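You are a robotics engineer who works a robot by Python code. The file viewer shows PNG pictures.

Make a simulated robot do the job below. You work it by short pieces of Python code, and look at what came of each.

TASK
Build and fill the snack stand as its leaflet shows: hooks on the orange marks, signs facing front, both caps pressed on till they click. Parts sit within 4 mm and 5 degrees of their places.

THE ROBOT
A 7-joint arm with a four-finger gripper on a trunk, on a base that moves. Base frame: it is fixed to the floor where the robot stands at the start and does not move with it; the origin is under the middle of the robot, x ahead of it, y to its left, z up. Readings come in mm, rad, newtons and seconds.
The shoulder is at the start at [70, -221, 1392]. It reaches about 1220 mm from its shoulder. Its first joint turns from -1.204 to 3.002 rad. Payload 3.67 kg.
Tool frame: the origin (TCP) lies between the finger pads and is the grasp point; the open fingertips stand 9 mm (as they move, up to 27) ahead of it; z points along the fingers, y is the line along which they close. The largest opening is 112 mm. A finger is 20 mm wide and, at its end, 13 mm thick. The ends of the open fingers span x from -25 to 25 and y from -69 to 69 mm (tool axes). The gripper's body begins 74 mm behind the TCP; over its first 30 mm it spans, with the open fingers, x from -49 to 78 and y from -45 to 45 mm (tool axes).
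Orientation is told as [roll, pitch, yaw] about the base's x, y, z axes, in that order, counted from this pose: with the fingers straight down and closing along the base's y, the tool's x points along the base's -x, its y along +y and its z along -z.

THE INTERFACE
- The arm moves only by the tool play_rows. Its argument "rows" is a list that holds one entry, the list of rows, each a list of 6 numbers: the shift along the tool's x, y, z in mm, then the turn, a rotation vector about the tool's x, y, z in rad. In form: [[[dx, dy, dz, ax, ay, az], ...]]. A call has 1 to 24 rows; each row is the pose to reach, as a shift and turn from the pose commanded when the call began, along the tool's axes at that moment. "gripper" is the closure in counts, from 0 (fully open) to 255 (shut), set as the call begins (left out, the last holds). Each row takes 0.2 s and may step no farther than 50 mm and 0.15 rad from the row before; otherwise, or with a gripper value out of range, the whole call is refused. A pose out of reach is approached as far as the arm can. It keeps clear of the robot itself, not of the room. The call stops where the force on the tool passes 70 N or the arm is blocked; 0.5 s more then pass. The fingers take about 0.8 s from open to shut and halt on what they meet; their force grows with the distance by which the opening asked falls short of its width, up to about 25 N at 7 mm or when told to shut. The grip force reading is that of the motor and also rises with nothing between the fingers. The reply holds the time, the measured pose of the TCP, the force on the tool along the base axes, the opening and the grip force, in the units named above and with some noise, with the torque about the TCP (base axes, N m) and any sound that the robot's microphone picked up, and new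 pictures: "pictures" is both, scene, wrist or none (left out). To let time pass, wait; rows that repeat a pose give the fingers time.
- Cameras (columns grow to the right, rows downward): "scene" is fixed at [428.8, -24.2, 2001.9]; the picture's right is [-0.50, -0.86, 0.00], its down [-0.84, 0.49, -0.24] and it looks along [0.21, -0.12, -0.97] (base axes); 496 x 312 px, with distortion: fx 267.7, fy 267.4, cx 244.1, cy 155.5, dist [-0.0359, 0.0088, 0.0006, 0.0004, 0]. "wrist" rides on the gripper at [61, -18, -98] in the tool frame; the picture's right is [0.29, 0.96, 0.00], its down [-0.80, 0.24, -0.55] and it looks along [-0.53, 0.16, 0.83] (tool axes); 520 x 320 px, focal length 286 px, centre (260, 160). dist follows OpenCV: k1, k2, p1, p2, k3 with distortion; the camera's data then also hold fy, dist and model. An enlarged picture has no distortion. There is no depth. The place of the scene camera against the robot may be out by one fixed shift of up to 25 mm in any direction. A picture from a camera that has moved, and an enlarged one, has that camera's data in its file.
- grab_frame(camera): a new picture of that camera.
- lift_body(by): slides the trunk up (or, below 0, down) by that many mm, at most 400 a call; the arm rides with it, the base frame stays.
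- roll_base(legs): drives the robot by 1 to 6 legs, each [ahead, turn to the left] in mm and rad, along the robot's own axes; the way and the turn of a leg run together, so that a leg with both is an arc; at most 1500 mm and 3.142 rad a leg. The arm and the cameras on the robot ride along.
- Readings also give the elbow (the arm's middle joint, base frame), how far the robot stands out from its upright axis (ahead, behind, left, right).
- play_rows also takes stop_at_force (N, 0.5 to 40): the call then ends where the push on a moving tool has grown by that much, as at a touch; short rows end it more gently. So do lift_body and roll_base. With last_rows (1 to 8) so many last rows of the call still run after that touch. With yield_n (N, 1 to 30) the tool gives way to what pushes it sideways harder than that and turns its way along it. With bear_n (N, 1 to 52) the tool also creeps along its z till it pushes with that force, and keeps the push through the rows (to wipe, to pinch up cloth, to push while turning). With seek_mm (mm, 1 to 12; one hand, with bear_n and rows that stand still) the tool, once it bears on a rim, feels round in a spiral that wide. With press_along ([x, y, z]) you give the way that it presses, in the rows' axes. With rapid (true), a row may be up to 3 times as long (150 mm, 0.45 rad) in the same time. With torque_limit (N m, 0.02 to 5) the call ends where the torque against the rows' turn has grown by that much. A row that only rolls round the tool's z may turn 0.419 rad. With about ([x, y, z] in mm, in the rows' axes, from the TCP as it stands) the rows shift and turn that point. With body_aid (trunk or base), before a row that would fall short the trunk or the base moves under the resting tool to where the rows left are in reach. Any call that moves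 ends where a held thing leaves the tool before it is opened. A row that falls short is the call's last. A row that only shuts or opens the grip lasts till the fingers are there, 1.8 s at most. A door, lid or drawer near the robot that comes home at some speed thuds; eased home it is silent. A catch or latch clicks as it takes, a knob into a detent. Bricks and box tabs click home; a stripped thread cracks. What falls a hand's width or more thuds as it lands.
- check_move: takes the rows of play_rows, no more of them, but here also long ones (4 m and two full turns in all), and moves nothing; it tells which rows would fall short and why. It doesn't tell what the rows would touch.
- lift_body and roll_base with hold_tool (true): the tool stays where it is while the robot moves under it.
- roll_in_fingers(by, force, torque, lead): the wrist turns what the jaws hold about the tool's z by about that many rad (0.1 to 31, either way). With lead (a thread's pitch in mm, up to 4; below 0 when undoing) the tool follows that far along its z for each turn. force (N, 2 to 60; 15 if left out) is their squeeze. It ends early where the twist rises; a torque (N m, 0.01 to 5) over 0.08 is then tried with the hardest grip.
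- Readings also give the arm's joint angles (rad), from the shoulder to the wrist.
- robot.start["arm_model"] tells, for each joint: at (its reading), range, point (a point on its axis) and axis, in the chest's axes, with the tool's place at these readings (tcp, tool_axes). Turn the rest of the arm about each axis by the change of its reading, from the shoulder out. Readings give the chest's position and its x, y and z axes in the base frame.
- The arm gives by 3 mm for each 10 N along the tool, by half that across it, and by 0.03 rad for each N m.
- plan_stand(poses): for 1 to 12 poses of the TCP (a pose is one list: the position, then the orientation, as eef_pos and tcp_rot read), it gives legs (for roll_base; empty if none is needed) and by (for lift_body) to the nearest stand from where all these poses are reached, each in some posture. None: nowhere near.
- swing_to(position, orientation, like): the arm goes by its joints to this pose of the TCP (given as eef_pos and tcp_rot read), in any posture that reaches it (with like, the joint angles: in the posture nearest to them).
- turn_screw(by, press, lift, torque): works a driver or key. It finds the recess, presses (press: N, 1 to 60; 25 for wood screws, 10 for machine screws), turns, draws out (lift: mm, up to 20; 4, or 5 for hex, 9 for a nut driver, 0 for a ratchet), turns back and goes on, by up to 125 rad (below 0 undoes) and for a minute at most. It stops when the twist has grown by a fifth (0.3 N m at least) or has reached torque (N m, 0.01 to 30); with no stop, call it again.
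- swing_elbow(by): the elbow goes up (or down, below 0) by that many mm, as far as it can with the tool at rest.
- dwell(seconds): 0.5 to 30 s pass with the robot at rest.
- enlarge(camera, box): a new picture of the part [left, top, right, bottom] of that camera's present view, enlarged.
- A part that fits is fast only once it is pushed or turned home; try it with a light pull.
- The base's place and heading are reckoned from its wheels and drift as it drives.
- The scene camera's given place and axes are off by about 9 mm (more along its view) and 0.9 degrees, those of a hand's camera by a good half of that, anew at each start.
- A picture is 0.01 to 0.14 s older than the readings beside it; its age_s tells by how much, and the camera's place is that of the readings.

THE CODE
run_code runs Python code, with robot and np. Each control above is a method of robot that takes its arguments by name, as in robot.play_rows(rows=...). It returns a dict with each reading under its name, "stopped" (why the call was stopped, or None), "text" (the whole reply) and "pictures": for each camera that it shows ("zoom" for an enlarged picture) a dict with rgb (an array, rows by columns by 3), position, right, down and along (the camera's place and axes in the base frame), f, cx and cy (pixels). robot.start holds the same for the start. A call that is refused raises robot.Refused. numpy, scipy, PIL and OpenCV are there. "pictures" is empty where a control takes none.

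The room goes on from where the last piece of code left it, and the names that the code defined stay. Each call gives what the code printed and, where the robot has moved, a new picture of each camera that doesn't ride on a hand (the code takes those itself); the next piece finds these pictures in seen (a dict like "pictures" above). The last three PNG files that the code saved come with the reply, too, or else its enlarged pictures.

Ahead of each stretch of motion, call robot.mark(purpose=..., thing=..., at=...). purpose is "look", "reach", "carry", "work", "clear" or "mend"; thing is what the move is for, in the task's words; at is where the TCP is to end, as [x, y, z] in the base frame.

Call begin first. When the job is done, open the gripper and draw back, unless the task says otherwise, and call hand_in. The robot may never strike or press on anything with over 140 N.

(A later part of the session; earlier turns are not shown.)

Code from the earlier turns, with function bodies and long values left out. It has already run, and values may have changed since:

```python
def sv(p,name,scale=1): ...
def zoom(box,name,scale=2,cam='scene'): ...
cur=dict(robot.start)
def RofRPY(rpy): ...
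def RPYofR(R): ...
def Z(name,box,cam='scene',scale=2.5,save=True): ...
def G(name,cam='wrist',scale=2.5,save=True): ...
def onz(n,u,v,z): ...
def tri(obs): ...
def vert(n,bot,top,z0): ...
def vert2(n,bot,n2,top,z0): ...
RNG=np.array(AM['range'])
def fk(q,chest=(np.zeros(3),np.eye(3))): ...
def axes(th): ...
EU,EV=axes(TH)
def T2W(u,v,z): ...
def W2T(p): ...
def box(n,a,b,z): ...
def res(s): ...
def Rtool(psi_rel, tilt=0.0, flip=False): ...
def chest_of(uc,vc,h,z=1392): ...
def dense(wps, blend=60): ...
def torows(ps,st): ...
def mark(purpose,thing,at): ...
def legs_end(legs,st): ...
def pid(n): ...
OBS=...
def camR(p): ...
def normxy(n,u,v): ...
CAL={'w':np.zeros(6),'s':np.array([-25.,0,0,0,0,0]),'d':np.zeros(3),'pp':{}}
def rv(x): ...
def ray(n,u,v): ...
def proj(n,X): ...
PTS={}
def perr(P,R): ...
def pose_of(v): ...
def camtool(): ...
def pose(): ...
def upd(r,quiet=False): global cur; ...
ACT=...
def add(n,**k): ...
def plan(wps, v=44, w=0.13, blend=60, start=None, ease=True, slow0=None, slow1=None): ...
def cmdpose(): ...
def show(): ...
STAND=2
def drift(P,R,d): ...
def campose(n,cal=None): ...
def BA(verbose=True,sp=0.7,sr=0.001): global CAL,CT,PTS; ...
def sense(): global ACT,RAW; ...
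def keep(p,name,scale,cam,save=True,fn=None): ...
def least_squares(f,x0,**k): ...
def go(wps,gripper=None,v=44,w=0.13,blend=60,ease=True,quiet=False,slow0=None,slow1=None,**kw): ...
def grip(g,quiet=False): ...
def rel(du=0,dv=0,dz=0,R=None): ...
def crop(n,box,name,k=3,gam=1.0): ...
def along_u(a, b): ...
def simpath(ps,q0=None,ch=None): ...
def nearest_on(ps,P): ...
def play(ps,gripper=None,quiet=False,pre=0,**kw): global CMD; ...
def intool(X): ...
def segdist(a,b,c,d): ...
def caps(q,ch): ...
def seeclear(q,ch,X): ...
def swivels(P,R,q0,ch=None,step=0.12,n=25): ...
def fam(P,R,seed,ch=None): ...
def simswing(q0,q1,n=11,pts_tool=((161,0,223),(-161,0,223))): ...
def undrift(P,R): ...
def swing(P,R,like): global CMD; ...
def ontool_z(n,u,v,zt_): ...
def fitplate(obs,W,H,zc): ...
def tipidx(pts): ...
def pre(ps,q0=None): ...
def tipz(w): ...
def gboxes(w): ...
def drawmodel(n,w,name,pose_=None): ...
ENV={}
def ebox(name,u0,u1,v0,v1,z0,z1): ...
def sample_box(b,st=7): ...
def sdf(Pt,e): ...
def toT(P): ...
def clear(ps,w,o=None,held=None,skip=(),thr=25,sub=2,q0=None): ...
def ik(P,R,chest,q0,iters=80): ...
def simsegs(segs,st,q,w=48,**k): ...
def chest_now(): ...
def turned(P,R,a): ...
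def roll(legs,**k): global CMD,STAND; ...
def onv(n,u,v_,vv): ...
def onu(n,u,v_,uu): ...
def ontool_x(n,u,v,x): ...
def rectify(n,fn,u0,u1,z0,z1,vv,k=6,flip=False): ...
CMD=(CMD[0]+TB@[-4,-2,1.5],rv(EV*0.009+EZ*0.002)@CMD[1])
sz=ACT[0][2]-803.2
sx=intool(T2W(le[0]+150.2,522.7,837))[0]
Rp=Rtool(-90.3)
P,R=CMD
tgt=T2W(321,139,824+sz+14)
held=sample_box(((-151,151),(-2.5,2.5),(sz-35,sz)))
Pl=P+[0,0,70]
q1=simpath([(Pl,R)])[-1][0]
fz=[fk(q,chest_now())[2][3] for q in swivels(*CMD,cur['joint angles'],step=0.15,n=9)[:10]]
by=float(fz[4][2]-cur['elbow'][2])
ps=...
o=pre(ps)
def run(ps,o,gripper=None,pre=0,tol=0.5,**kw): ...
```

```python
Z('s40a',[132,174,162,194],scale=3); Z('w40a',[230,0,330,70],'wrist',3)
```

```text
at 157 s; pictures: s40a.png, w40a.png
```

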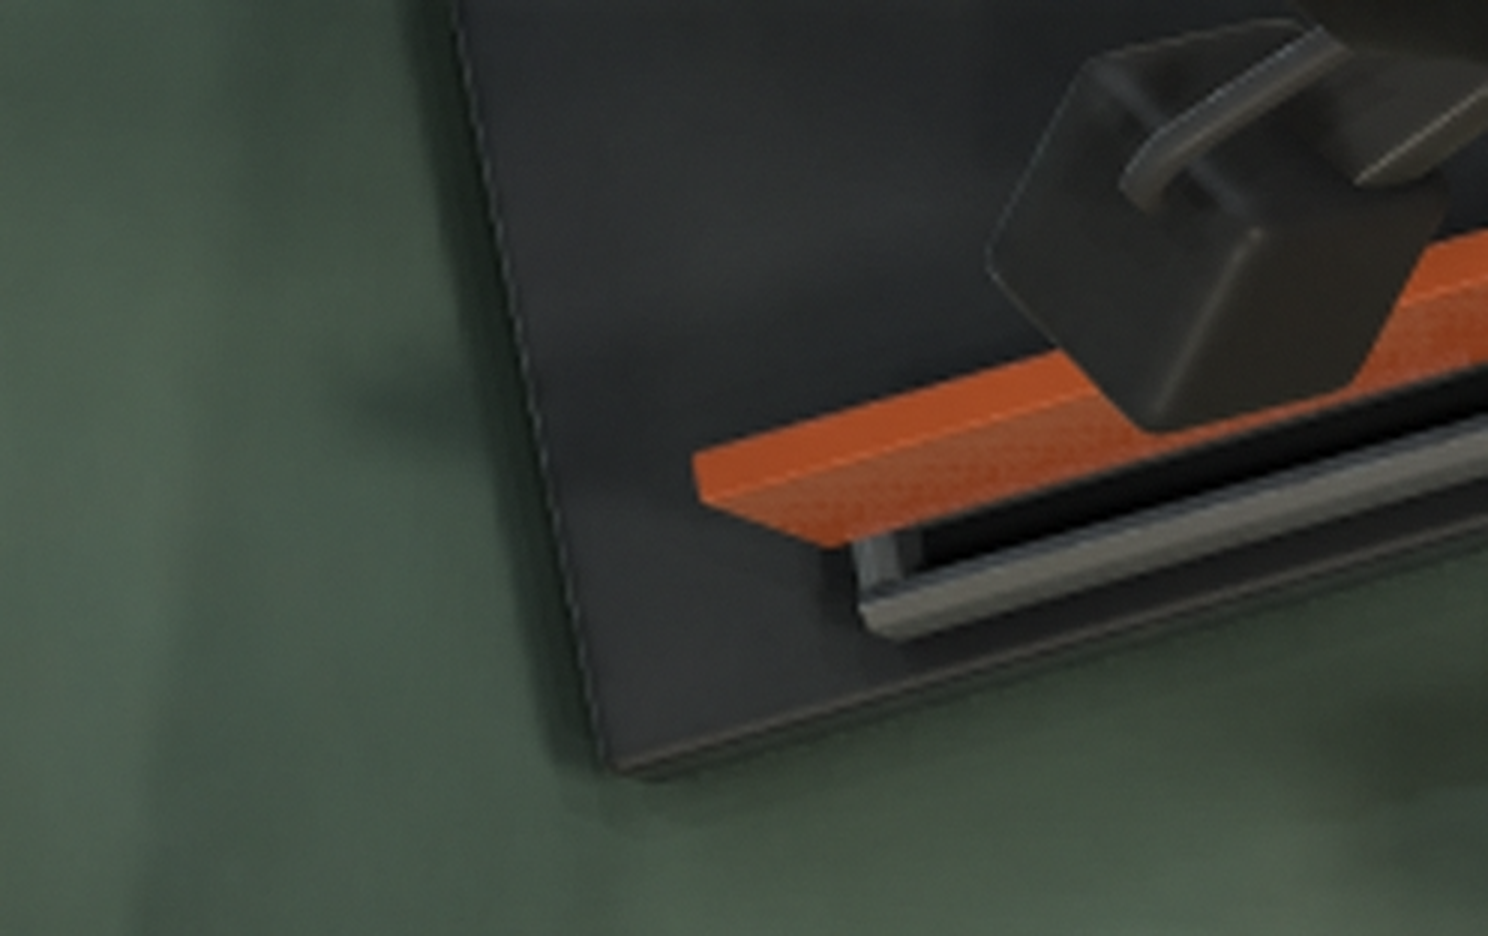

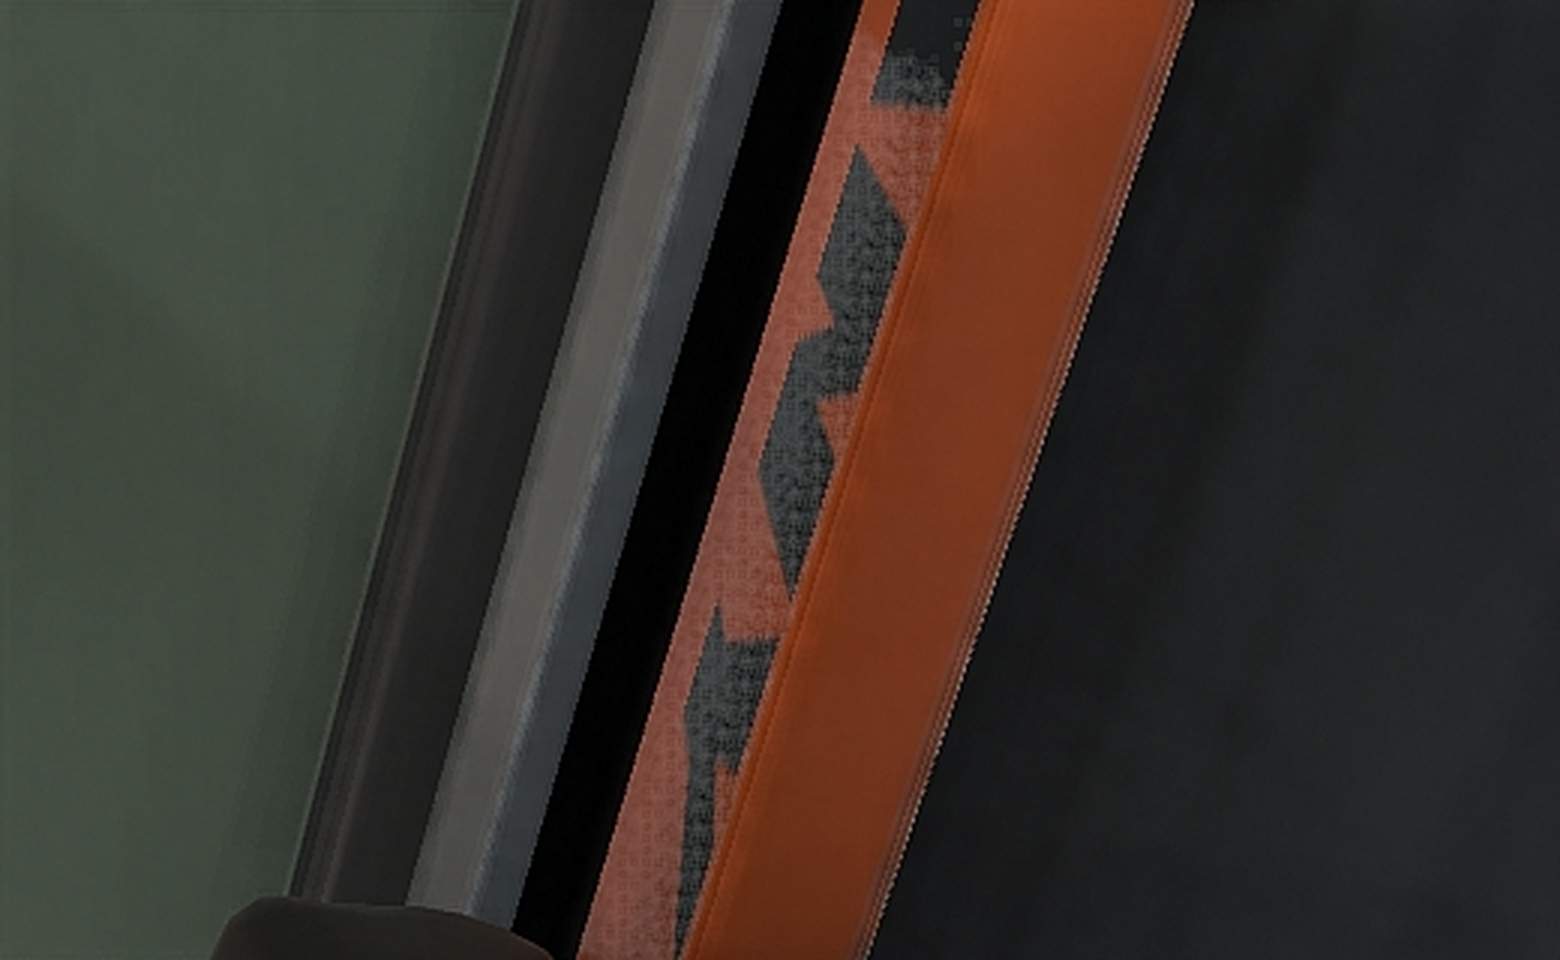

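```python
zs=ACT[0][2]-sz
print('strip',W2T(onz('s40a',829,549,zs)),W2T(onz('s40a',704,501,zs+34.3)),'slot',W2T(onz('s40a',925,577,820.5)),'outer',W2T(onz('s40a',861,607,820.5)))
print('wrist slot',W2T(onz('w40a',780,0,820.5)),W2T(onz('w40a',511,930,820.5)),'outer',W2T(onz('w40a',655,0,820.5)),W2T(onz('w40a',408,900,820.5)))
print('wrist strip',W2T(onz('w40a',861,0,zs)),W2T(onz('w40a',574,960,zs)), W2T(onz('w40',447,505,zs+34.3)),W2T(onz('w40a',1195,0,zs+34.3)))
print([W2T(ACT[0]+ACT[1]@[x,-2.5,sz]) for x in (sx+150,sx-150)])
```

```text
strip [167.9  140.02 837.36] [168.27 139.95 871.66] slot [171.02 138.53 820.5 ] outer [164.57 137.44 820.5 ]
wrist slot [272.24 137.64 820.5 ] [307.6  137.44 820.5 ] outer [273.51 133.2  820.5 ] [307.58 132.99 820.5 ]
wrist strip [270.56 138.83 837.36] [303.46 138.65 837.36] [407.4  142.51 871.66] [266.46 143.57 871.66]
[array([171.95, 139.54, 836.77]), array([471.94, 137.36, 837.92])]
at 157 s; pictures: none, as the robot has not moved
```

```python
r=go([rel(2.8,-0.6,-8),rel(2.8,-0.6,-33)],v=6,blend=2,ease=False,stop_at_force=8)
print(ACT[0][2]-sz)
Z('s41a',[132,174,162,194],scale=2); Z('w41a',[230,0,330,70],'wrist',2)
```

```text
t 159.3 T [326.5 140.6 859.2] F [-0.5  0.9 -1.1] Tq [ 0.05  0.02 -0.04] w 5.5 gf 23.6 | q [ 1.9  -0.12  0.4   2.12  1.05  0.39  0.8 ] elb [ 461.  237. 1528.] chz 1394.6 stop stopped in row 6: the force on the tool changed by as much as was asked; the commanded pose now lies on the row's line, as far along as the tool got []
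   err [2.7 2.2 0. ] [ 2.2 -4.9 -1.3] lean [0.0, -0.0001]
814.4494318834769
at 159 s; pictures: scene, s41a.png, w41a.png
```

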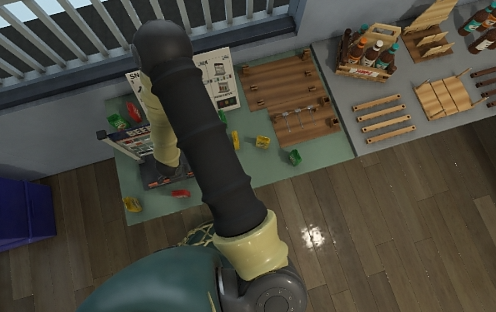

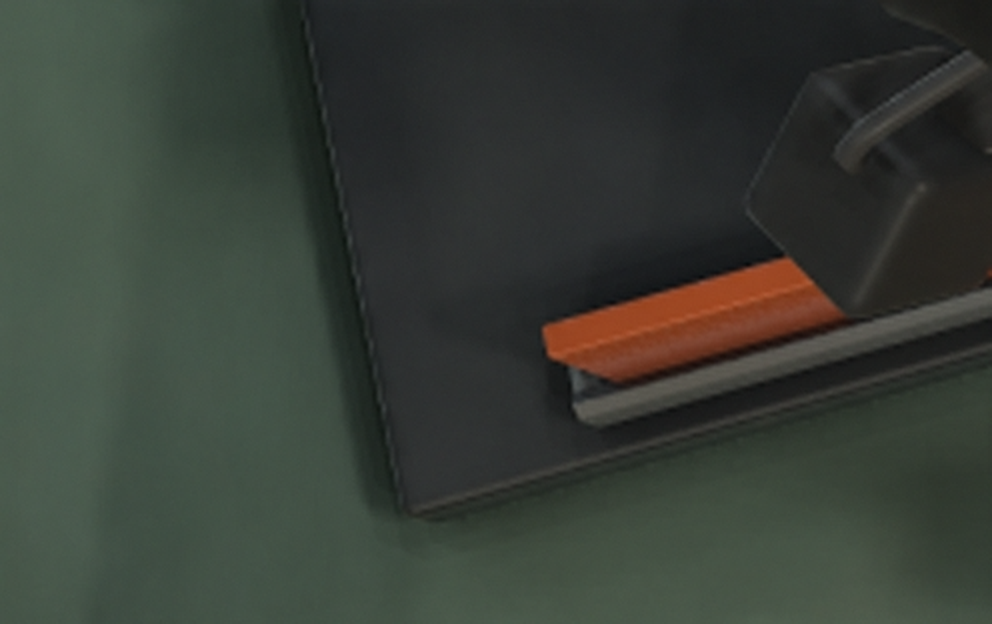

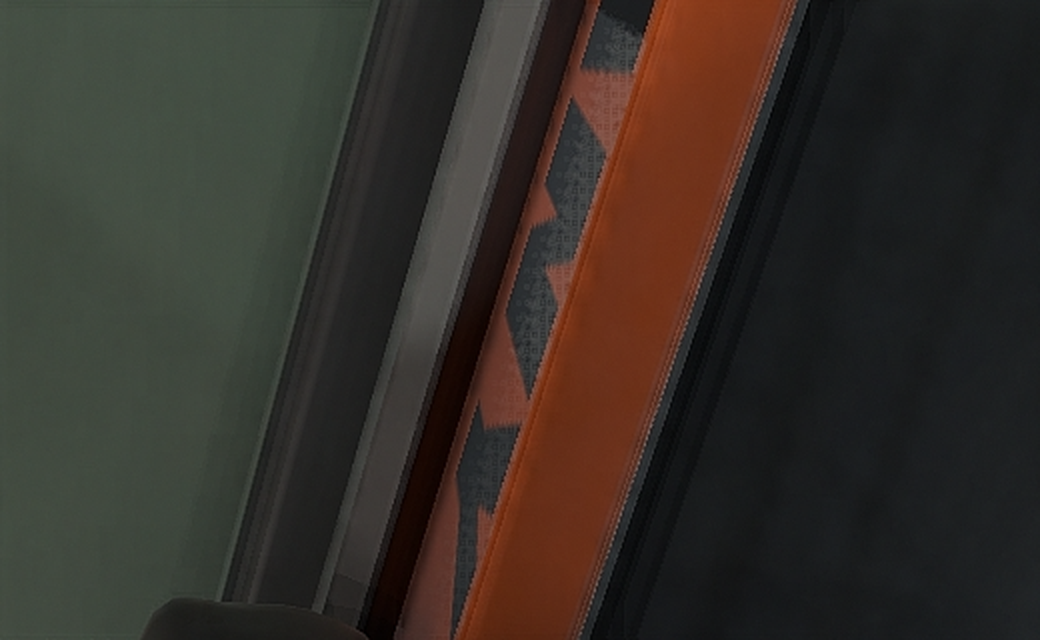

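```python
add('w35h',h1FL=(951,364),h1FR=(1077,403),h1tip=(689,737),h2tip=(960,813),h3tip=(1222,886),h2FL=(1249,457),h2FR=(1375,496),h1BL=(992,300),h1BR=(1122,340),B=(231,750))
add('w10b',h1BL=(1039,369),h1BR=(933,335)); add('w1a',h1BL=(1068,945),h1BR=(999,912))
OBS['B']=[o for o in OBS['B'] if o[0]!='w35h']
add('w27a',c1R=(545,190),c1F=(1112,365),c1L=(932,880),c1B=(395,722))
add('w30a',baseFL=(1500,137)); add('w35a',y2bBL=(1242,10),y2tBL=(1335,156)); add('w2box',y2tBL=(811,407))
OBS.pop('y2bBL'); OBS.pop('y2tBL')
s=BA(); sense()
uL=W2T(PTS['h1FL'])[0]
for k in ('h1FL','h1FR','h1BL','h1BR','h1tip','h2FL','h2FR','h2tip','h3FL','h3FR','h3tip'): print(k,W2T(PTS[k]))
for nm,p in {'back bot':(932,262),'back bot in':(920,272),'front bot':(866,311),'topFL':(951,364),'topBL':(992,300),'back inner top':(975,309)}.items(): print(nm,W2T(onu('w35h',*p,uL)))
uc=(uL+W2T(PTS['h1FR'])[0])/2
for nm,p in {'tip':(689,737),'bend':(717,678),'mid':(820,525),'root':(925,368)}.items(): print(nm,W2T(onu('w35h',*p,uc)))
print('root',W2T(tri([('w1a',1049,857),('s_hk',358,415)])[0]),W2T(tri([('w0a',743,658),('w3a',752,698),('w1a',707,693)])[0]),'plate bot',W2T(tri([('w3a',691,674),('w1a',665,660),('w0a',708,622)])[0]))
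print('rail',W2T(onv('w10c',484,527,556.8)),W2T(onv('w10c',497,431,556.8)),W2T(onv('w10c',455,686,556.8)),W2T(onv('w10c',366,716,556.8)),W2T(onv('w10c',649,542,556.8)),W2T(onv('w10c',653,479,556.8)))
print('wires',[W2T(onv('w10c',*p,559.3)).round(1).tolist() for p in [(614,562),(779,598),(941,632)]])
```

```text
rms 0.46 w [ 0.98  5.89 -4.28] [ 3.12 -2.81  7.7 ] s [-14.79 -13.26 -12.92] [-5.98  4.72  6.36] d {0: [-0.4, -2.4, 0.9], 2: [-1.9, -1.3, -1.3], 3: [1.0, -0.7, 2.2], 4: [0.0, -0.0, -0.0]} CT [  60.48  -17.29 -104.32]
bad []
h1FL [817.49 270.92 871.78]
h1FR [842.99 271.55 871.38]
h1BL [816.76 282.41 872.38]
h1BR [842.16 282.77 872.3 ]
h1tip [829.9  193.06 853.57]
h2FL [877.32 271.36 871.86]
h2FR [903.1  271.7  872.02]
h2tip [890.03 193.34 853.26]
h3FL [937.34 271.5  871.87]
h3FR [962.6  271.93 871.82]
h3tip [950.11 193.56 853.09]
back bot [817.49 283.2  852.49]
back bot in [817.49 281.01 851.25]
front bot [817.49 271.73 844.6 ]
topFL [817.49 271.14 871.92]
topBL [817.49 282.34 871.38]
back inner top [817.49 280.   869.04]
tip [830.24 192.62 853.04]
bend [830.24 204.04 850.13]
mid [830.24 235.89 850.03]
root [830.24 266.46 849.78]
root [829.93 270.28 851.69] [949.37 271.84 850.71] plate bot [961.66 274.2  838.89]
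rail [1029.72  556.8   969.3 ] [1030.28  556.8   939.53] [1030.25  556.8  1012.69] [1044.8  556.8 1024.2] [996.43 556.8  962.77] [996.55 556.8  943.22]
wires [[1002.7, 559.3, 968.1], [968.3, 559.3, 967.7], [933.6, 559.3, 966.9]]
at 159 s; pictures: none, as the robot has not moved
```

```python
old=drift(*RAW,np.array([-2.0,-1.0,-0.0011])); CMD=(CMD[0]+ACT[0]-old[0],ACT[1]@old[1].T@CMD[1]); print(perr(*CMD))
for k in ('strip','hrods'): ENV.pop(k,None)
ebox('strip',170,472,137,144,812,848)
HU=[830.2,890.2,950.0]
for i,u in enumerate(HU): ebox('hook%d'%i,u-3,u+3,192,272,847,856)
UG=321.0; VG=268.5; MU=[UG-101.5,UG,UG+101.5]
Rk=Rtool(-0.3,15); GP=np.array([0,0,11.])
def hookgrasp(i): return T2W(HU[i],231.3,850)-Rk@GP
def hookfinal(i): return T2W(MU[i],VG-45.5,1014.2)-Rk@GP
P,R=CMD
def hooksegs(i):
    g=hookgrasp(i); f=hookfinal(i)
    return [('carry%d'%i,[(g+[0,0,130],Rk,60),(T2W(600,150,1050),Rk,100),(f+[0,0,23]-EV*70,Rk,30),(f+[0,0,23],Rk,8),(f,Rk)])]
segs=[('toHook0',[(P+[0,0,170],R,70),(T2W(600,150,1030),Rtool(-40,8),100),(hookgrasp(0)+[0,0,100],Rk,50),(hookgrasp(0),Rk)])]+hooksegs(0)
for i in (1,2): segs+=[('toHook%d'%i,[(hookfinal(i-1)+[0,0,45]-EV*20,Rk,30),(T2W(600,160,1060),Rk,100),(hookgrasp(i)+[0,0,100],Rk,50),(hookgrasp(i),Rk)])]+hooksegs(i)
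simsegs(segs,CMD,cur['joint angles'],w=25)
```

```text
(array([2.7, 2.3, 0. ]), array([ 2.2, -4.9, -1.3]))
toHook0 rows 21 qend [ 2.06  0.68 -0.17  1.97 -0.12  0.23 -0.58] margin [0.6  0.11 2.16 0.08 1.47 1.63 2.2 ] ikerr 0.0001 elb [ 866.  110. 1551.] tip [914 816]
clear {('red3', 'hand'): (24, 0), ('strip', 'hand'): (8, 0), ('hookrack', 'hand'): (7, 20), ('hook0', 'hand'): (9, 19), ('hook1', 'hand'): (23, 20)}
carry0 rows 21 qend [ 2.34 -0.38  0.5   2.13  1.31  0.27 -0.74] margin [0.51 0.01 1.99 0.02 1.5  1.6  2.23] ikerr 0.0449 elb [ 325.  105. 1705.] tip [912 732]
clear {('hookrack', 'hand'): (7, 0), ('hook0', 'hand'): (9, 0), ('panel', 'hand'): (14, 20), ('postL', 'hand'): (20, 19)}
toHook1 rows 21 qend [ 2.11  0.83 -0.17  1.89  0.22  0.14 -1.06] margin [0.51 0.01 2.04 0.02 1.49 1.55 1.94] ikerr 0.0001 elb [ 922.   56. 1541.] tip [1001  718]
clear {('postL', 'hand'): (25, 0), ('panel', 'hand'): (21, 0), ('hookrack', 'hand'): (7, 20), ('hook1', 'hand'): (9, 19), ('hook0', 'hand'): (22, 20), ('hook2', 'hand'): (22, 20)}
carry1 rows 20 qend [ 2.3  -0.18  0.41  2.25  0.97  0.35 -0.59] margin [0.53 0.21 2.09 0.01 1.87 1.49 1.95] ikerr 0.0529 elb [ 426.  143. 1708.] tip [997 755]
clear {('hookrack', 'hand'): (7, 0), ('hook1', 'hand'): (9, 0), ('panel', 'hand'): (14, 19)}
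toHook2 rows 20 qend [ 2.12  0.88 -0.22  1.8   0.16  0.05 -1.06] margin [0.54 0.21 2.15 0.02 1.87 1.57 1.95] ikerr 0.0001 elb [ 940.   35. 1536.] tip [1055  738]
clear {('panel', 'hand'): (21, 0), ('hookrack', 'hand'): (7, 19), ('hook2', 'hand'): (9, 18), ('hook1', 'hand'): (22, 19)}
carry2 rows 19 qend [ 2.29 -0.02  0.27  2.33  0.69  0.36 -0.51] margin [0.51 0.37 2.14 0.04 2.16 1.57 1.95] ikerr 0.0618 elb [ 513.  154. 1711.] tip [1051  765]
clear {('hookrack', 'hand'): (7, 0), ('hook2', 'hand'): (9, 0), ('postR', 'hand'): (20, 18), ('panel', 'hand'): (14, 18)}
at 159 s; pictures: none, as the robot has not moved
```

```python
def hooksegs(i):
    g=hookgrasp(i); f=hookfinal(i)
    return [('carry%d'%i,[(g+[0,0,120],Rk,60),(T2W(690,200,1000),Rk,80),(T2W(500,190,1005),Rk,60),(f+[0,0,23]-EV*28,Rk,15),(f+[0,0,23],Rk,8),(f,Rk)])]
for th in (15,20):
    print('== tilt',th); Rk=Rtool(-0.3,th)
    segs=[('toHook0',[(P+[0,0,150],R,70),(T2W(560,185,1005),Rtool(-50,6),100),(hookgrasp(0)+[0,0,120]-EU*20,Rk,60),(hookgrasp(0),Rk)])]+hooksegs(0)
    for i in (1,2): segs+=[('toHook%d'%i,[(hookfinal(i-1)+[0,0,40]-EV*15,Rk,25),(T2W(560,200,1020),Rk,100),(hookgrasp(i)+[0,0,120]-EU*20,Rk,60),(hookgrasp(i),Rk)])]+hooksegs(i)
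    simsegs(segs,CMD,cur['joint angles'],w=25)
```

```text
== tilt 15
toHook0 rows 21 qend [ 2.06  0.68 -0.17  1.97 -0.13  0.23 -0.57] margin [0.66 0.17 2.16 0.17 1.54 1.63 2.2 ] ikerr 0.0001 elb [ 865.  111. 1551.] tip [913 816]
clear {('red3', 'hand'): (24, 0), ('strip', 'hand'): (8, 0), ('hookrack', 'hand'): (7, 20), ('hook0', 'hand'): (6, 19), ('hook1', 'hand'): (23, 20)}
carry0 rows 20 qend [ 2.34 -0.38  0.5   2.13  1.31  0.27 -0.74] margin [0.55 0.01 2.03 0.11 1.5  1.59 2.23] ikerr 0.0001 elb [ 326.  105. 1705.] tip [911 755]
clear {('hookrack', 'hand'): (7, 0), ('hook0', 'hand'): (9, 0), ('panel', 'hand'): (14, 19), ('postL', 'hand'): (20, 18)}
toHook1 rows 21 qend [ 2.1   0.83 -0.17  1.89  0.21  0.14 -1.05] margin [0.53 0.01 2.05 0.12 1.5  1.55 1.95] ikerr 0.0001 elb [ 922.   56. 1541.] tip [1000  752]
clear {('postL', 'hand'): (24, 0), ('panel', 'hand'): (20, 0), ('postR', 'hand'): (22, 8), ('hookrack', 'hand'): (7, 20), ('hook1', 'hand'): (6, 19), ('hook0', 'hand'): (22, 20), ('hook2', 'hand'): (22, 20)}
carry1 rows 19 qend [ 2.27 -0.13  0.44  2.25  1.04  0.41 -0.69] margin [0.59 0.27 2.1  0.11 1.8  1.48 1.95] ikerr 0.0001 elb [ 455.  155. 1701.] tip [997 765]
clear {('hookrack', 'hand'): (7, 0), ('hook1', 'hand'): (9, 0), ('panel', 'hand'): (14, 18)}
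toHook2 rows 20 qend [ 2.13  0.88 -0.22  1.8   0.24  0.05 -1.14] margin [0.57 0.27 2.12 0.11 1.8  1.55 1.87] ikerr 0.0001 elb [ 941.   34. 1536.] tip [1055  750]
clear {('panel', 'hand'): (20, 0), ('postR', 'hand'): (22, 4), ('hookrack', 'hand'): (7, 19), ('hook2', 'hand'): (6, 18), ('hook1', 'hand'): (22, 19)}
carry2 rows 18 qend [ 2.25  0.1   0.34  2.33  0.86  0.46 -0.75] margin [0.56 0.49 2.17 0.11 1.98 1.48 1.87] ikerr 0.0001 elb [ 574.  164. 1696.] tip [1052  774]
clear {('hookrack', 'hand'): (7, 0), ('hook2', 'hand'): (9, 0), ('postR', 'hand'): (20, 17), ('panel', 'hand'): (14, 17)}
== tilt 20
toHook0 rows 21 qend [ 2.06  0.73 -0.16  2.   -0.21  0.33 -0.55] margin [0.65 0.17 2.16 0.17 1.54 1.63 2.2 ] ikerr 0.0001 elb [ 886.   94. 1543.] tip [931 816]
clear {('red3', 'hand'): (24, 0), ('strip', 'hand'): (8, 0), ('hookrack', 'hand'): (6, 20), ('hook0', 'hand'): (6, 19), ('hook1', 'hand'): (23, 20)}
carry0 rows 20 qend [ 2.31 -0.35  0.54  2.16  1.11  0.42 -0.55] margin [0.59 0.05 2.   0.08 1.72 1.44 2.44] ikerr 0.0001 elb [ 340.  118. 1698.] tip [929 748]
clear {('hookrack', 'hand'): (6, 0), ('hook0', 'hand'): (9, 0), ('panel', 'hand'): (13, 18), ('postL', 'hand'): (21, 18)}
toHook1 rows 21 qend [ 2.12  0.89 -0.16  1.92 -0.03  0.22 -0.88] margin [0.57 0.05 2.01 0.08 1.72 1.44 2.12] ikerr 0.0001 elb [ 943.   32. 1532.] tip [1019  744]
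clear {('panel', 'hand'): (19, 0), ('postR', 'hand'): (21, 6), ('hookrack', 'hand'): (6, 20), ('hook1', 'hand'): (6, 19), ('hook0', 'hand'): (22, 20), ('hook2', 'hand'): (22, 20)}
carry1 rows 19 qend [ 2.25 -0.12  0.46  2.28  0.88  0.53 -0.54] margin [0.56 0.28 2.08 0.08 1.95 1.38 2.13] ikerr 0.0001 elb [ 459.  162. 1693.] tip [1016  758]
clear {('hookrack', 'hand'): (6, 0), ('hook1', 'hand'): (9, 0), ('panel', 'hand'): (13, 17)}
toHook2 rows 20 qend [ 2.16  0.97 -0.2   1.83 -0.02  0.12 -0.96] margin [0.53 0.28 2.09 0.08 1.96 1.44 2.04] ikerr 0.0001 elb [ 967.   -0. 1525.] tip [1078  744]
clear {('panel', 'hand'): (19, 0), ('postR', 'hand'): (21, 6), ('hookrack', 'hand'): (6, 19), ('hook2', 'hand'): (6, 18), ('hook1', 'hand'): (21, 19)}
carry2 rows 18 qend [ 2.24  0.1   0.34  2.36  0.7   0.57 -0.6 ] margin [0.52 0.5  2.17 0.07 2.14 1.37 2.04] ikerr 0.0001 elb [ 575.  169. 1688.] tip [1075  766]
clear {('hookrack', 'hand'): (6, 0), ('hook2', 'hand'): (9, 0), ('panel', 'hand'): (13, 16), ('postR', 'hand'): (21, 17)}
at 159 s; pictures: none, as the robot has not moved
```

```python
import inspect
print(ENV.keys() if hasattr(ENV,'keys') else type(ENV))
print(W2T(CMD[0]))
for i in range(3): print(W2T(hookgrasp(i)), W2T(hookfinal(i)))
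G('s_now','scene',2)
G('w_now','wrist',2)
```

```text
dict_keys(['table', 'wall', 'wall2', 'window', 'base', 'slot', 'postL', 'postR', 'postL.', 'postR.', 'panel', 'leaf0', 'leaf1', 'leaf2', 'leaf3', 'leaf4', 'leaf5', 'leaf6', 'leaf7', 'leaf8', 'leaf9', 'leaf10', 'leaf11', 'leaf12', 'leaf13', 'gholdL', 'gholdR', 'cup1', 'cup2', 'hookrack', 'crate', 'red1', 'red1.', 'green1', 'green1.', 'red2', 'red2.', 'yel1', 'yel1.', 'red3', 'red3.', 'green2', 'green2.', 'yel2', 'yel2.', 'yel3', 'yel3.', 'green3', 'green3.', 'strip', 'hook0', 'hook1', 'hook2'])
[322.33 139.65 859.25]
[830.18 227.54 860.34] [ 219.48  219.24 1024.54]
[890.18 227.54 860.34] [ 320.98  219.24 1024.54]
[949.98 227.54 860.34] [ 422.48  219.24 1024.54]
at 159 s; pictures: s_now.png, w_now.png
```

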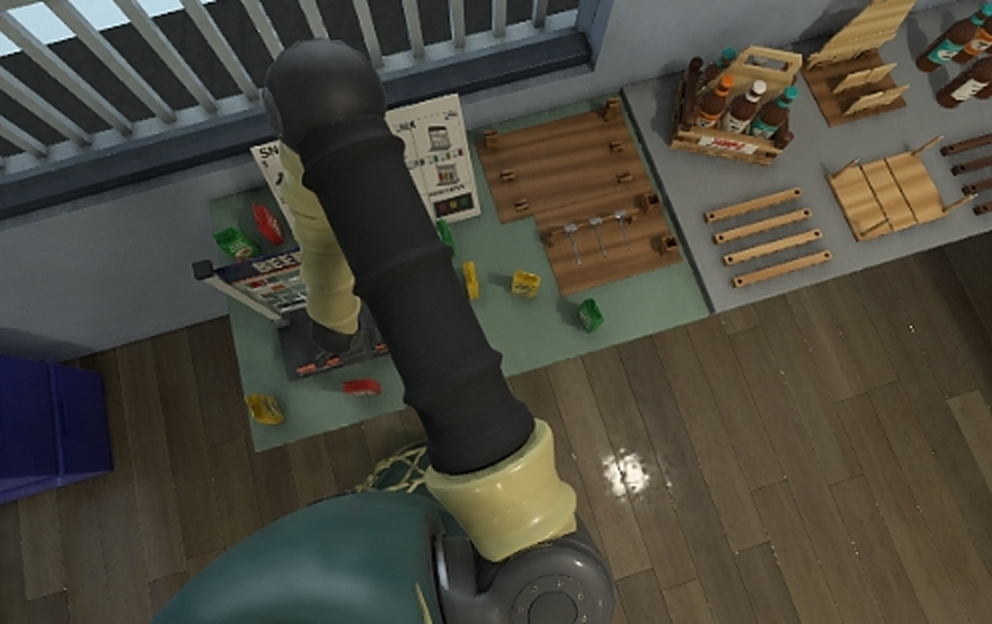

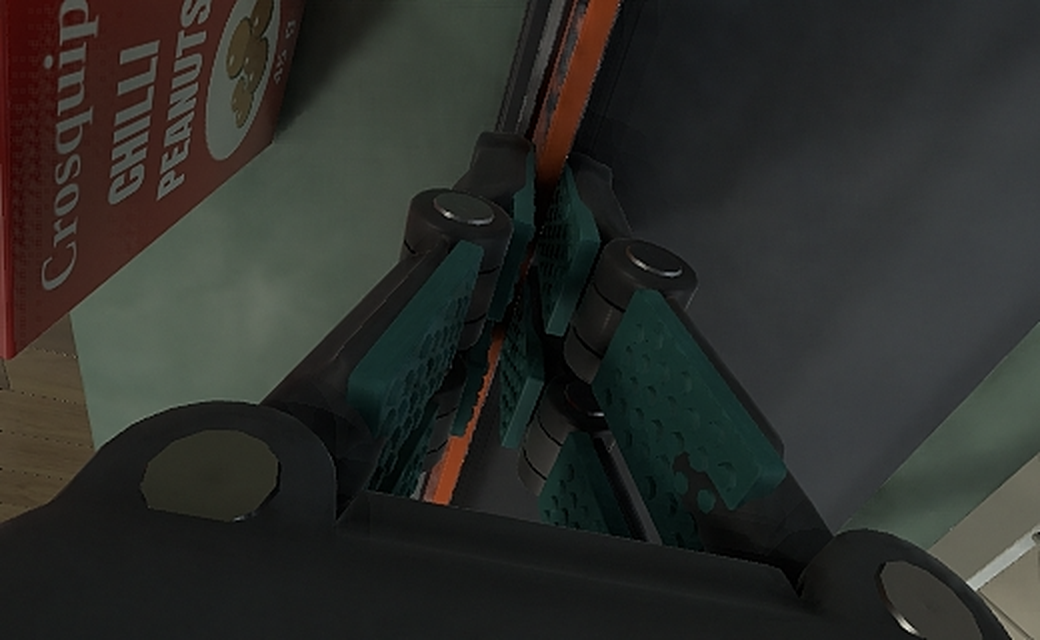

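```python
P,R=CMD
print(np.round(Rk,3))
pg=hookgrasp(0)-Rk[:,2]*45
wps=[(P+[0,0,150],R,70),(T2W(560,185,1005),Rtool(-50,6),100),(hookgrasp(0)-Rk[:,2]*125-EU*15,Rk,60),(pg,Rk)]
ps=plan(wps,slow0=(25,20))
print(len(ps))
o=pre(ps)
print(clear(ps,25,o,skip=('strip','slot','base')))
print(W2T(pg))
```

```text
[[-0.91  0.25  0.33]
 [ 0.23  0.97 -0.09]
 [-0.34  0.   -0.94]]
21
rows 21 qend [ 2.18  0.72 -0.24  2.08 -0.23  0.32 -0.53] margin [0.63 0.17 2.16 0.16 1.55 1.62 2.2 ] ikerr 0.0001 elb [ 883.   77. 1586.] tip [928 820]
clear {('yel3', 'hand'): (25, 15), ('hook0', 'hand'): (17, 20)}
{('yel3', 'hand'): (25, 15), ('hook0', 'hand'): (17, 20)}
[830.1  212.15 902.62]
at 159 s; pictures: none, as the robot has not moved
```

```python
mark('clear','price strip',P+[0,0,150])
grip(195)
mark('reach','first hook',hookgrasp(0))
run(ps,o)
sense(); perr(pg,Rk)
G('h0a','wrist',2.5)
G('s_h0a','scene',2)
```

```text
t 160.3 T [324.8 141.2 859.5] F [ 0.5 -0.1 -0.8] Tq [ 0.03  0.01 -0.01] w 25.9 gf 0.1 | q [ 1.9  -0.12  0.4   2.13  1.05  0.39  0.8 ] elb [ 459.  238. 1533.] chz 1394.7 stop None ['mean force: [0.16, 0.22, 0.02]']
   err [2.4 1.5 0.2] [-0.5 -4.4 -1.7] lean [0.0001, -0.0002]
t 165.1 T [831.6 213.3 904.5] F [ 0.4 -0.6  0.3] Tq [ 0.01  0.02 -0.03] w 25.9 gf 0.0 | q [ 2.19  0.74 -0.23  2.08 -0.13  0.32 -0.64] elb [ 893.   68. 1585.] chz 1395.0 stop None []
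   err [1.5 1.2 1.9] [ 0.7 -2.4 -3.2] lean [-0.0002, -0.0005]
at 165 s; pictures: scene, h0a.png, s_h0a.png
```

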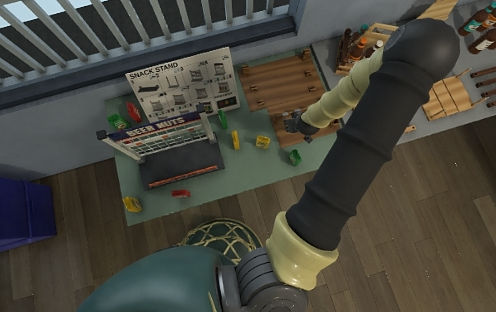

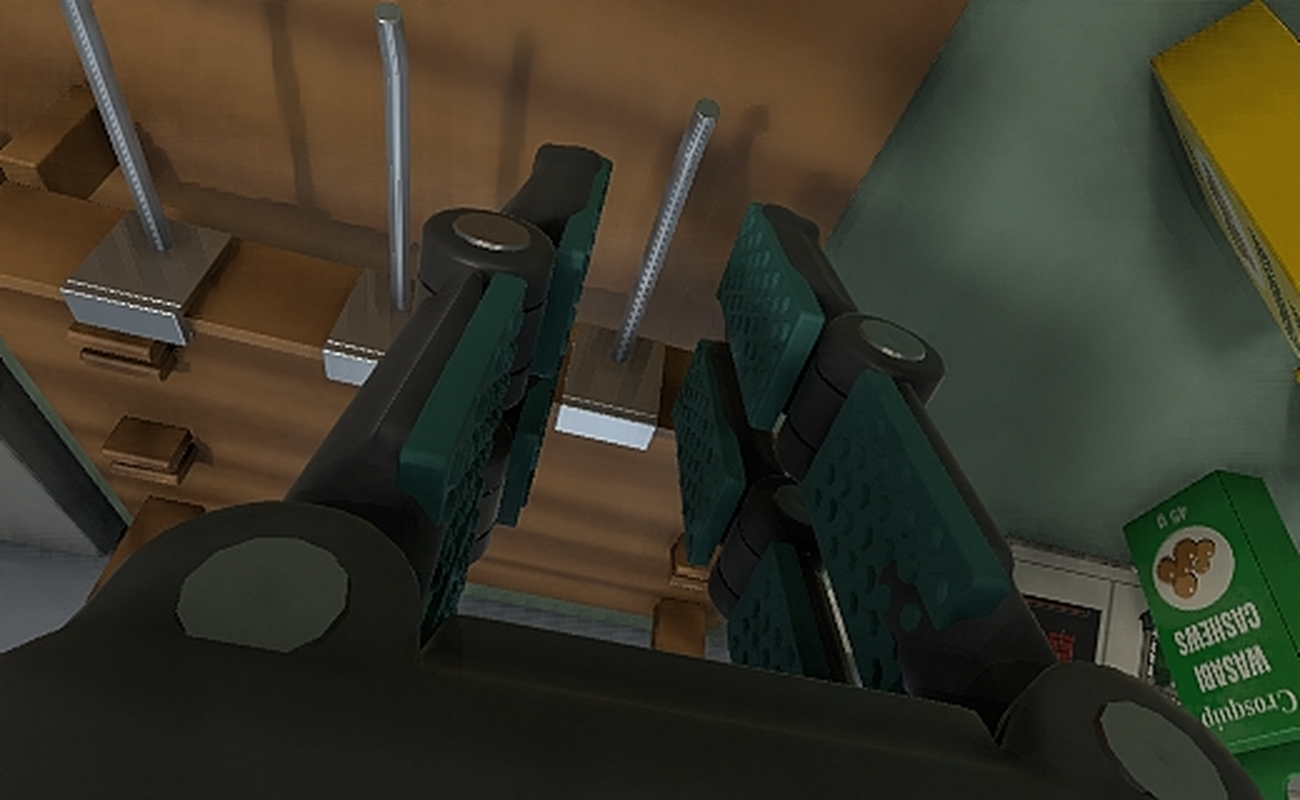

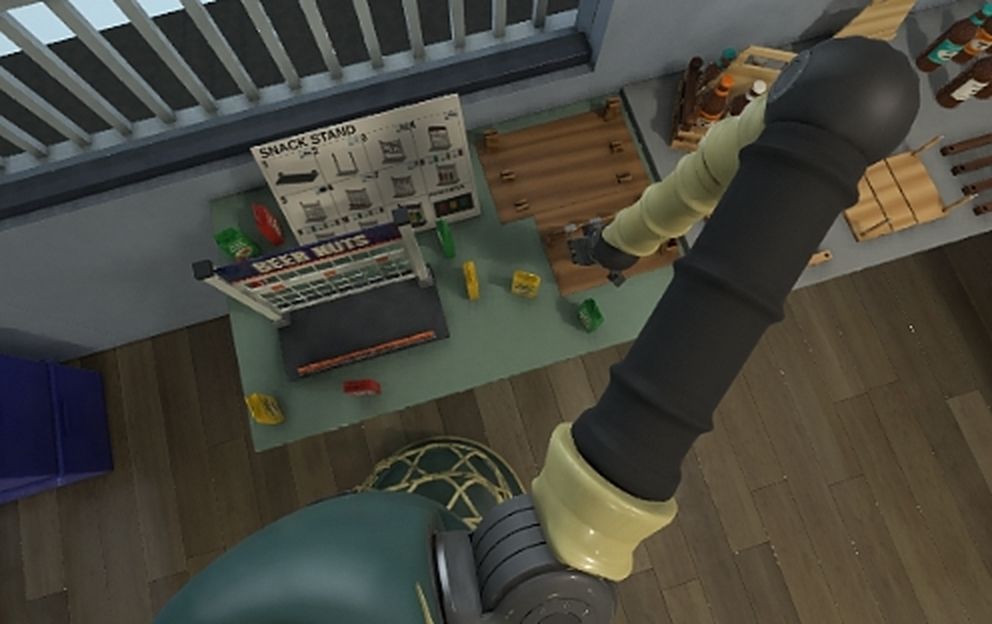

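```python
def T_(X): return np.round(W2T(X),1)
n='h0a'
for nm,(u,v,z) in dict(tip=(706,108,853.3),root=(622,356,850),mid=(665,230,850),topFL=(557,407,872),topFR=(656,424,872),topBL=(555,432,872),topBR=(647,449,872),tip1=(389,12,853.3),root1=(401,306,850),root2=(163,246,850)).items():
    X=onz(n,u,v,z); print(nm,np.round(X,1))
Z('s_strip',[130*2,140*2,235*2,200*2],'scene',2) if False else None
r=robot.enlarge(camera='scene',box=[130,140,235,200])
from PIL import Image
Image.fromarray(r['pictures']['zoom']['rgb']).save('strip_z.png')
Z('h0z',[200,20,330,200],'wrist',1.5)
print(ACT[0],T_(ACT[0]))
```

```text
tip [ 637.7 -415.6  853.3]
root [ 716.9 -433.7  850. ]
mid [ 670.7 -422.8  850. ]
topFL [ 713.9 -448.3  872. ]
topFR [ 717.7 -421.9  872. ]
topBL [ 725.7 -449.9  872. ]
topBR [ 730.2 -424.2  872. ]
tip1 [ 623.2 -473.9  853.3]
root1 [ 703.5 -494.4  850. ]
root2 [ 688.  -553.6  850. ]
[ 656.29 -422.01  904.52] [831.6 213.3 904.5]
at 165 s; pictures: strip_z.png, h0z.png
```

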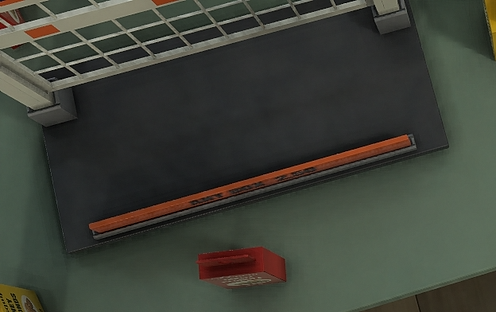

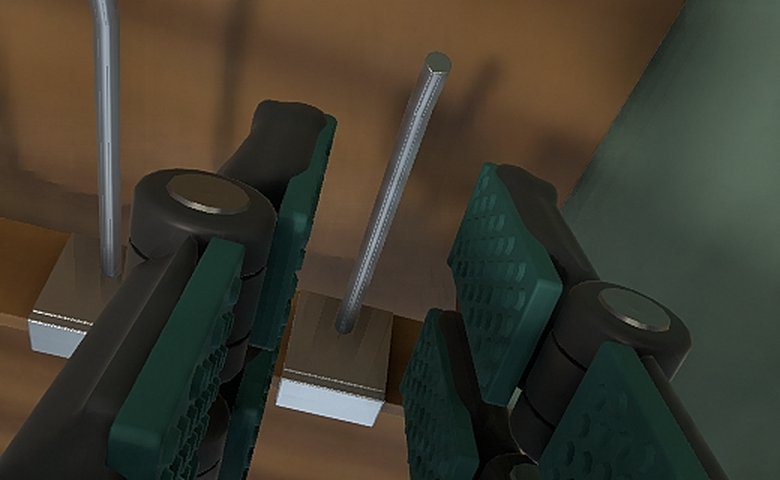

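```python
for nm,(u,v,z) in dict(tip=(706,108,853.3),root=(622,356,850),mid=(665,230,850),topFL=(557,407,872),topFR=(656,424,872),topBL=(555,432,872),topBR=(647,449,872),tip1=(389,12,853.3),root1=(401,306,850),root2=(163,246,850)).items():
    X=onz(n,u,v,z); print(nm,T_(X))
print(CAL['d'] if 'd' in CAL else None, STAND)
print([k for k in PTS.keys()] if isinstance(PTS,dict) else PTS)
```

```text
tip [829.9 193.7 853.3]
root [828.1 274.9 850. ]
mid [828.8 227.5 850. ]
topFL [842.9 275.6 872. ]
topFR [816.5 272.8 872. ]
topBL [841.6 287.5 872. ]
topBR [815.6 285.5 872. ]
tip1 [890.1 194.  853.3]
root1 [890.2 276.8 850. ]
root2 [951.4 276.3 850. ]
{0: array([-0.36, -2.4 ,  0.  ]), 2: array([-1.91, -1.29, -0.  ]), 3: array([ 1.05, -0.73,  0.  ]), 4: array([ 0., -0., -0.])} 4
['A', 'B', 'h3tip', 'h2tip', 'h1tip', 'h3FL', 'h3FR', 'h3BL', 'h3BR', 'h1FL', 'h1FR', 'p1BR', 'p1BL', 'p1FL', 'p1FR', 'p2BR', 'p2BL', 'p2FL', 'p2FR', 'P', 'leafBR', 'hdrTL', 'hdrTR', 'baseBR', 'baseFR', 'baseFL', 'sockRbFR', 'g2bFR', 'g2tFR', 'g2tFL', 'y2tFR', 'y2bFR', 'y2tFL', 'y2bBR', 'Btop', 'Bbot', 'm3TL', 'm3BL', 'm2BR', 'm2TL', 'footFR', 'footBR', 'sLbFR', 'sLbBR', 'sLtFR', 'sLtBR', 'baseBL', 'y1tFR', 'y1tBR', 'y1bBR', 'y1bFR', 'c1R', 'c1F', 'c1L', 'c1B', 'r2tFR', 'r2tFL', 'r2bFR', 'r2bFL', 'r2tBR', 'g1tFR', 'g1tFL', 'g1tBR', 'g1bFR', 'c2B', 'c2R', 'strTR', 'h2FL', 'h2FR', 'gridTR', 'm3TR', 'foot2FL', 'sRbFL', 'h1BL', 'h1BR']
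at 165 s; pictures: none, as the robot has not moved
```

```python
tgt=T2W(829.0,228.8,861.0)
d=tgt-ACT[0]
Pc=CMD[0]+d
mark('reach','first hook',Pc)
go([(Pc,Rk)],v=25)
sense(); print(T_(ACT[0]))
G('h0b','wrist',2.5,save=False)
grip(255)
sense(); print(T_(ACT[0]))
G('h0c','wrist',2.5)
```

```text
t 166.9 T [827.9 229.7 860.3] F [-0.5 -0.3  0. ] Tq [ 0.01 -0.05  0.  ] w 25.9 gf 0.1 | q [ 2.07  0.76 -0.14  2.   -0.11  0.33 -0.66] elb [ 895.   87. 1539.] chz 1395.0 stop None []
   err [0.4 2.1 1.2] [ 1.  -2.3 -4.4] lean [0.0, -0.0008]
[827.9 229.7 860.3]
t 168.2 T [828.4 231.1 861.6] F [-0.4  2.3  1.7] Tq [0.08 0.05 0.09] w 5.0 gf 22.5 | q [ 2.07  0.76 -0.14  2.   -0.11  0.33 -0.66] elb [ 895.   87. 1539.] chz 1395.0 stop None ['mean force: [0.18, 0.03, 0.0]']
   err [0.9 3.5 2.5] [ 1.8 -2.  -3.1] lean [0.0001, -0.0006]
[828.4 231.1 861.6]
at 168 s; pictures: scene, h0c.png
```

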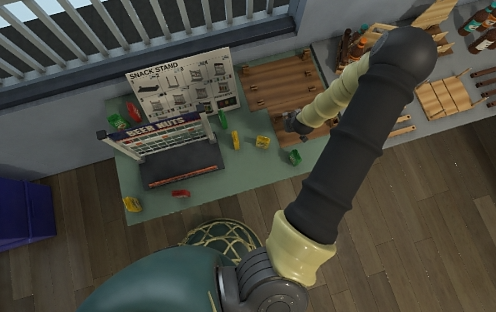

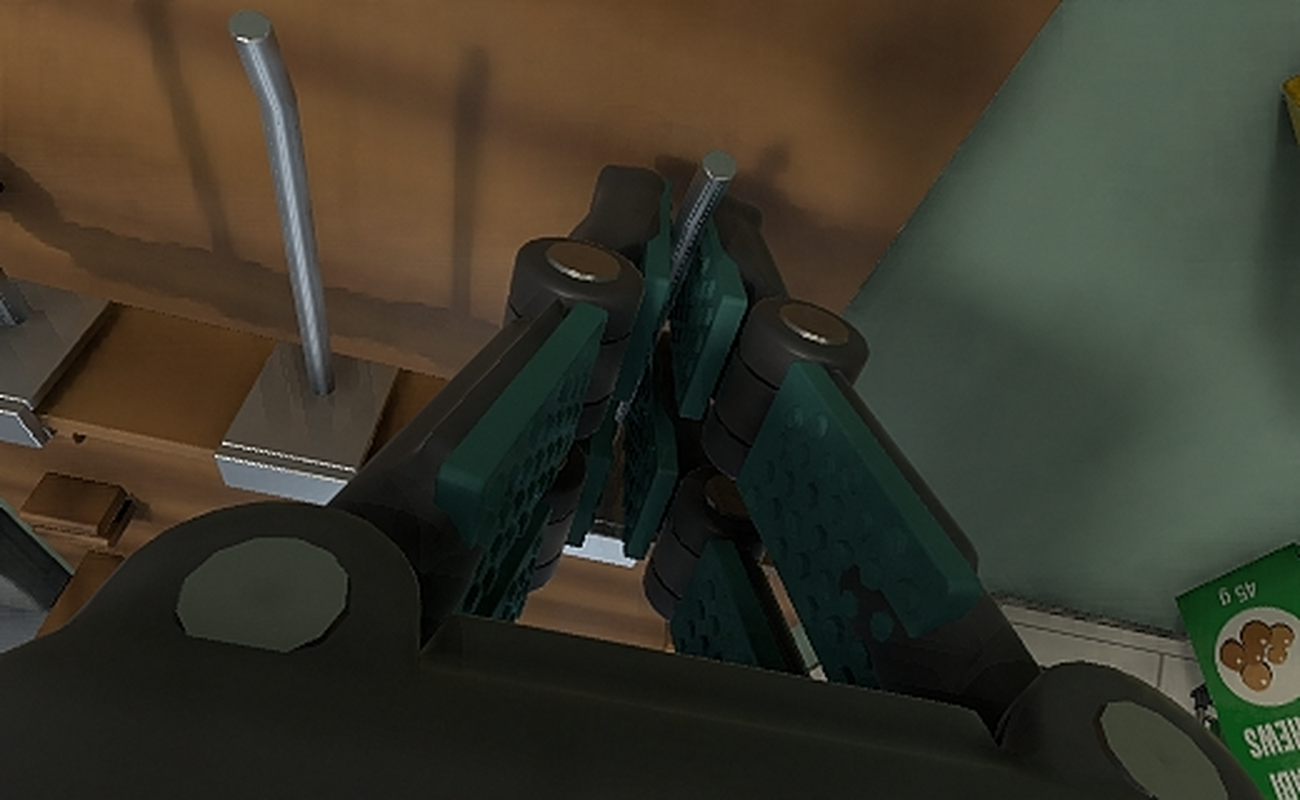

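```python
Z('h0z2',[200,40,340,240],'wrist',2)
Z('h0z3',[60,0,200,210],'wrist',2)
for k in ['h1tip','h2tip','h3tip','h1FL','h1FR','h2FL','h2FR','h1BL','h1BR','m3TL','m3BL','m2BR','m2TL','m3TR','gridTR']:
    v=PTS[k]
    print(k, T_(np.array(v)) if np.ndim(v)==1 and len(v)==3 else v)
```

```text
h1tip [829.9 193.1 853.6]
h2tip [890.  193.3 853.3]
h3tip [950.1 193.6 853.1]
h1FL [817.5 270.9 871.8]
h1FR [843.  271.6 871.4]
h2FL [877.3 271.4 871.9]
h2FR [903.1 271.7 872. ]
h1BL [816.8 282.4 872.4]
h1BR [842.2 282.8 872.3]
m3TL [974.7 556.3 963.4]
m3BL [974.9 555.2 944.6]
m2BR [894.7 555.3 944.7]
m2TL [872.5 555.1 964.2]
m3TR [996.7 555.5 964.3]
gridTR [1044.8  556.9 1024.1]
at 168 s; pictures: h0z2.png, h0z3.png
```

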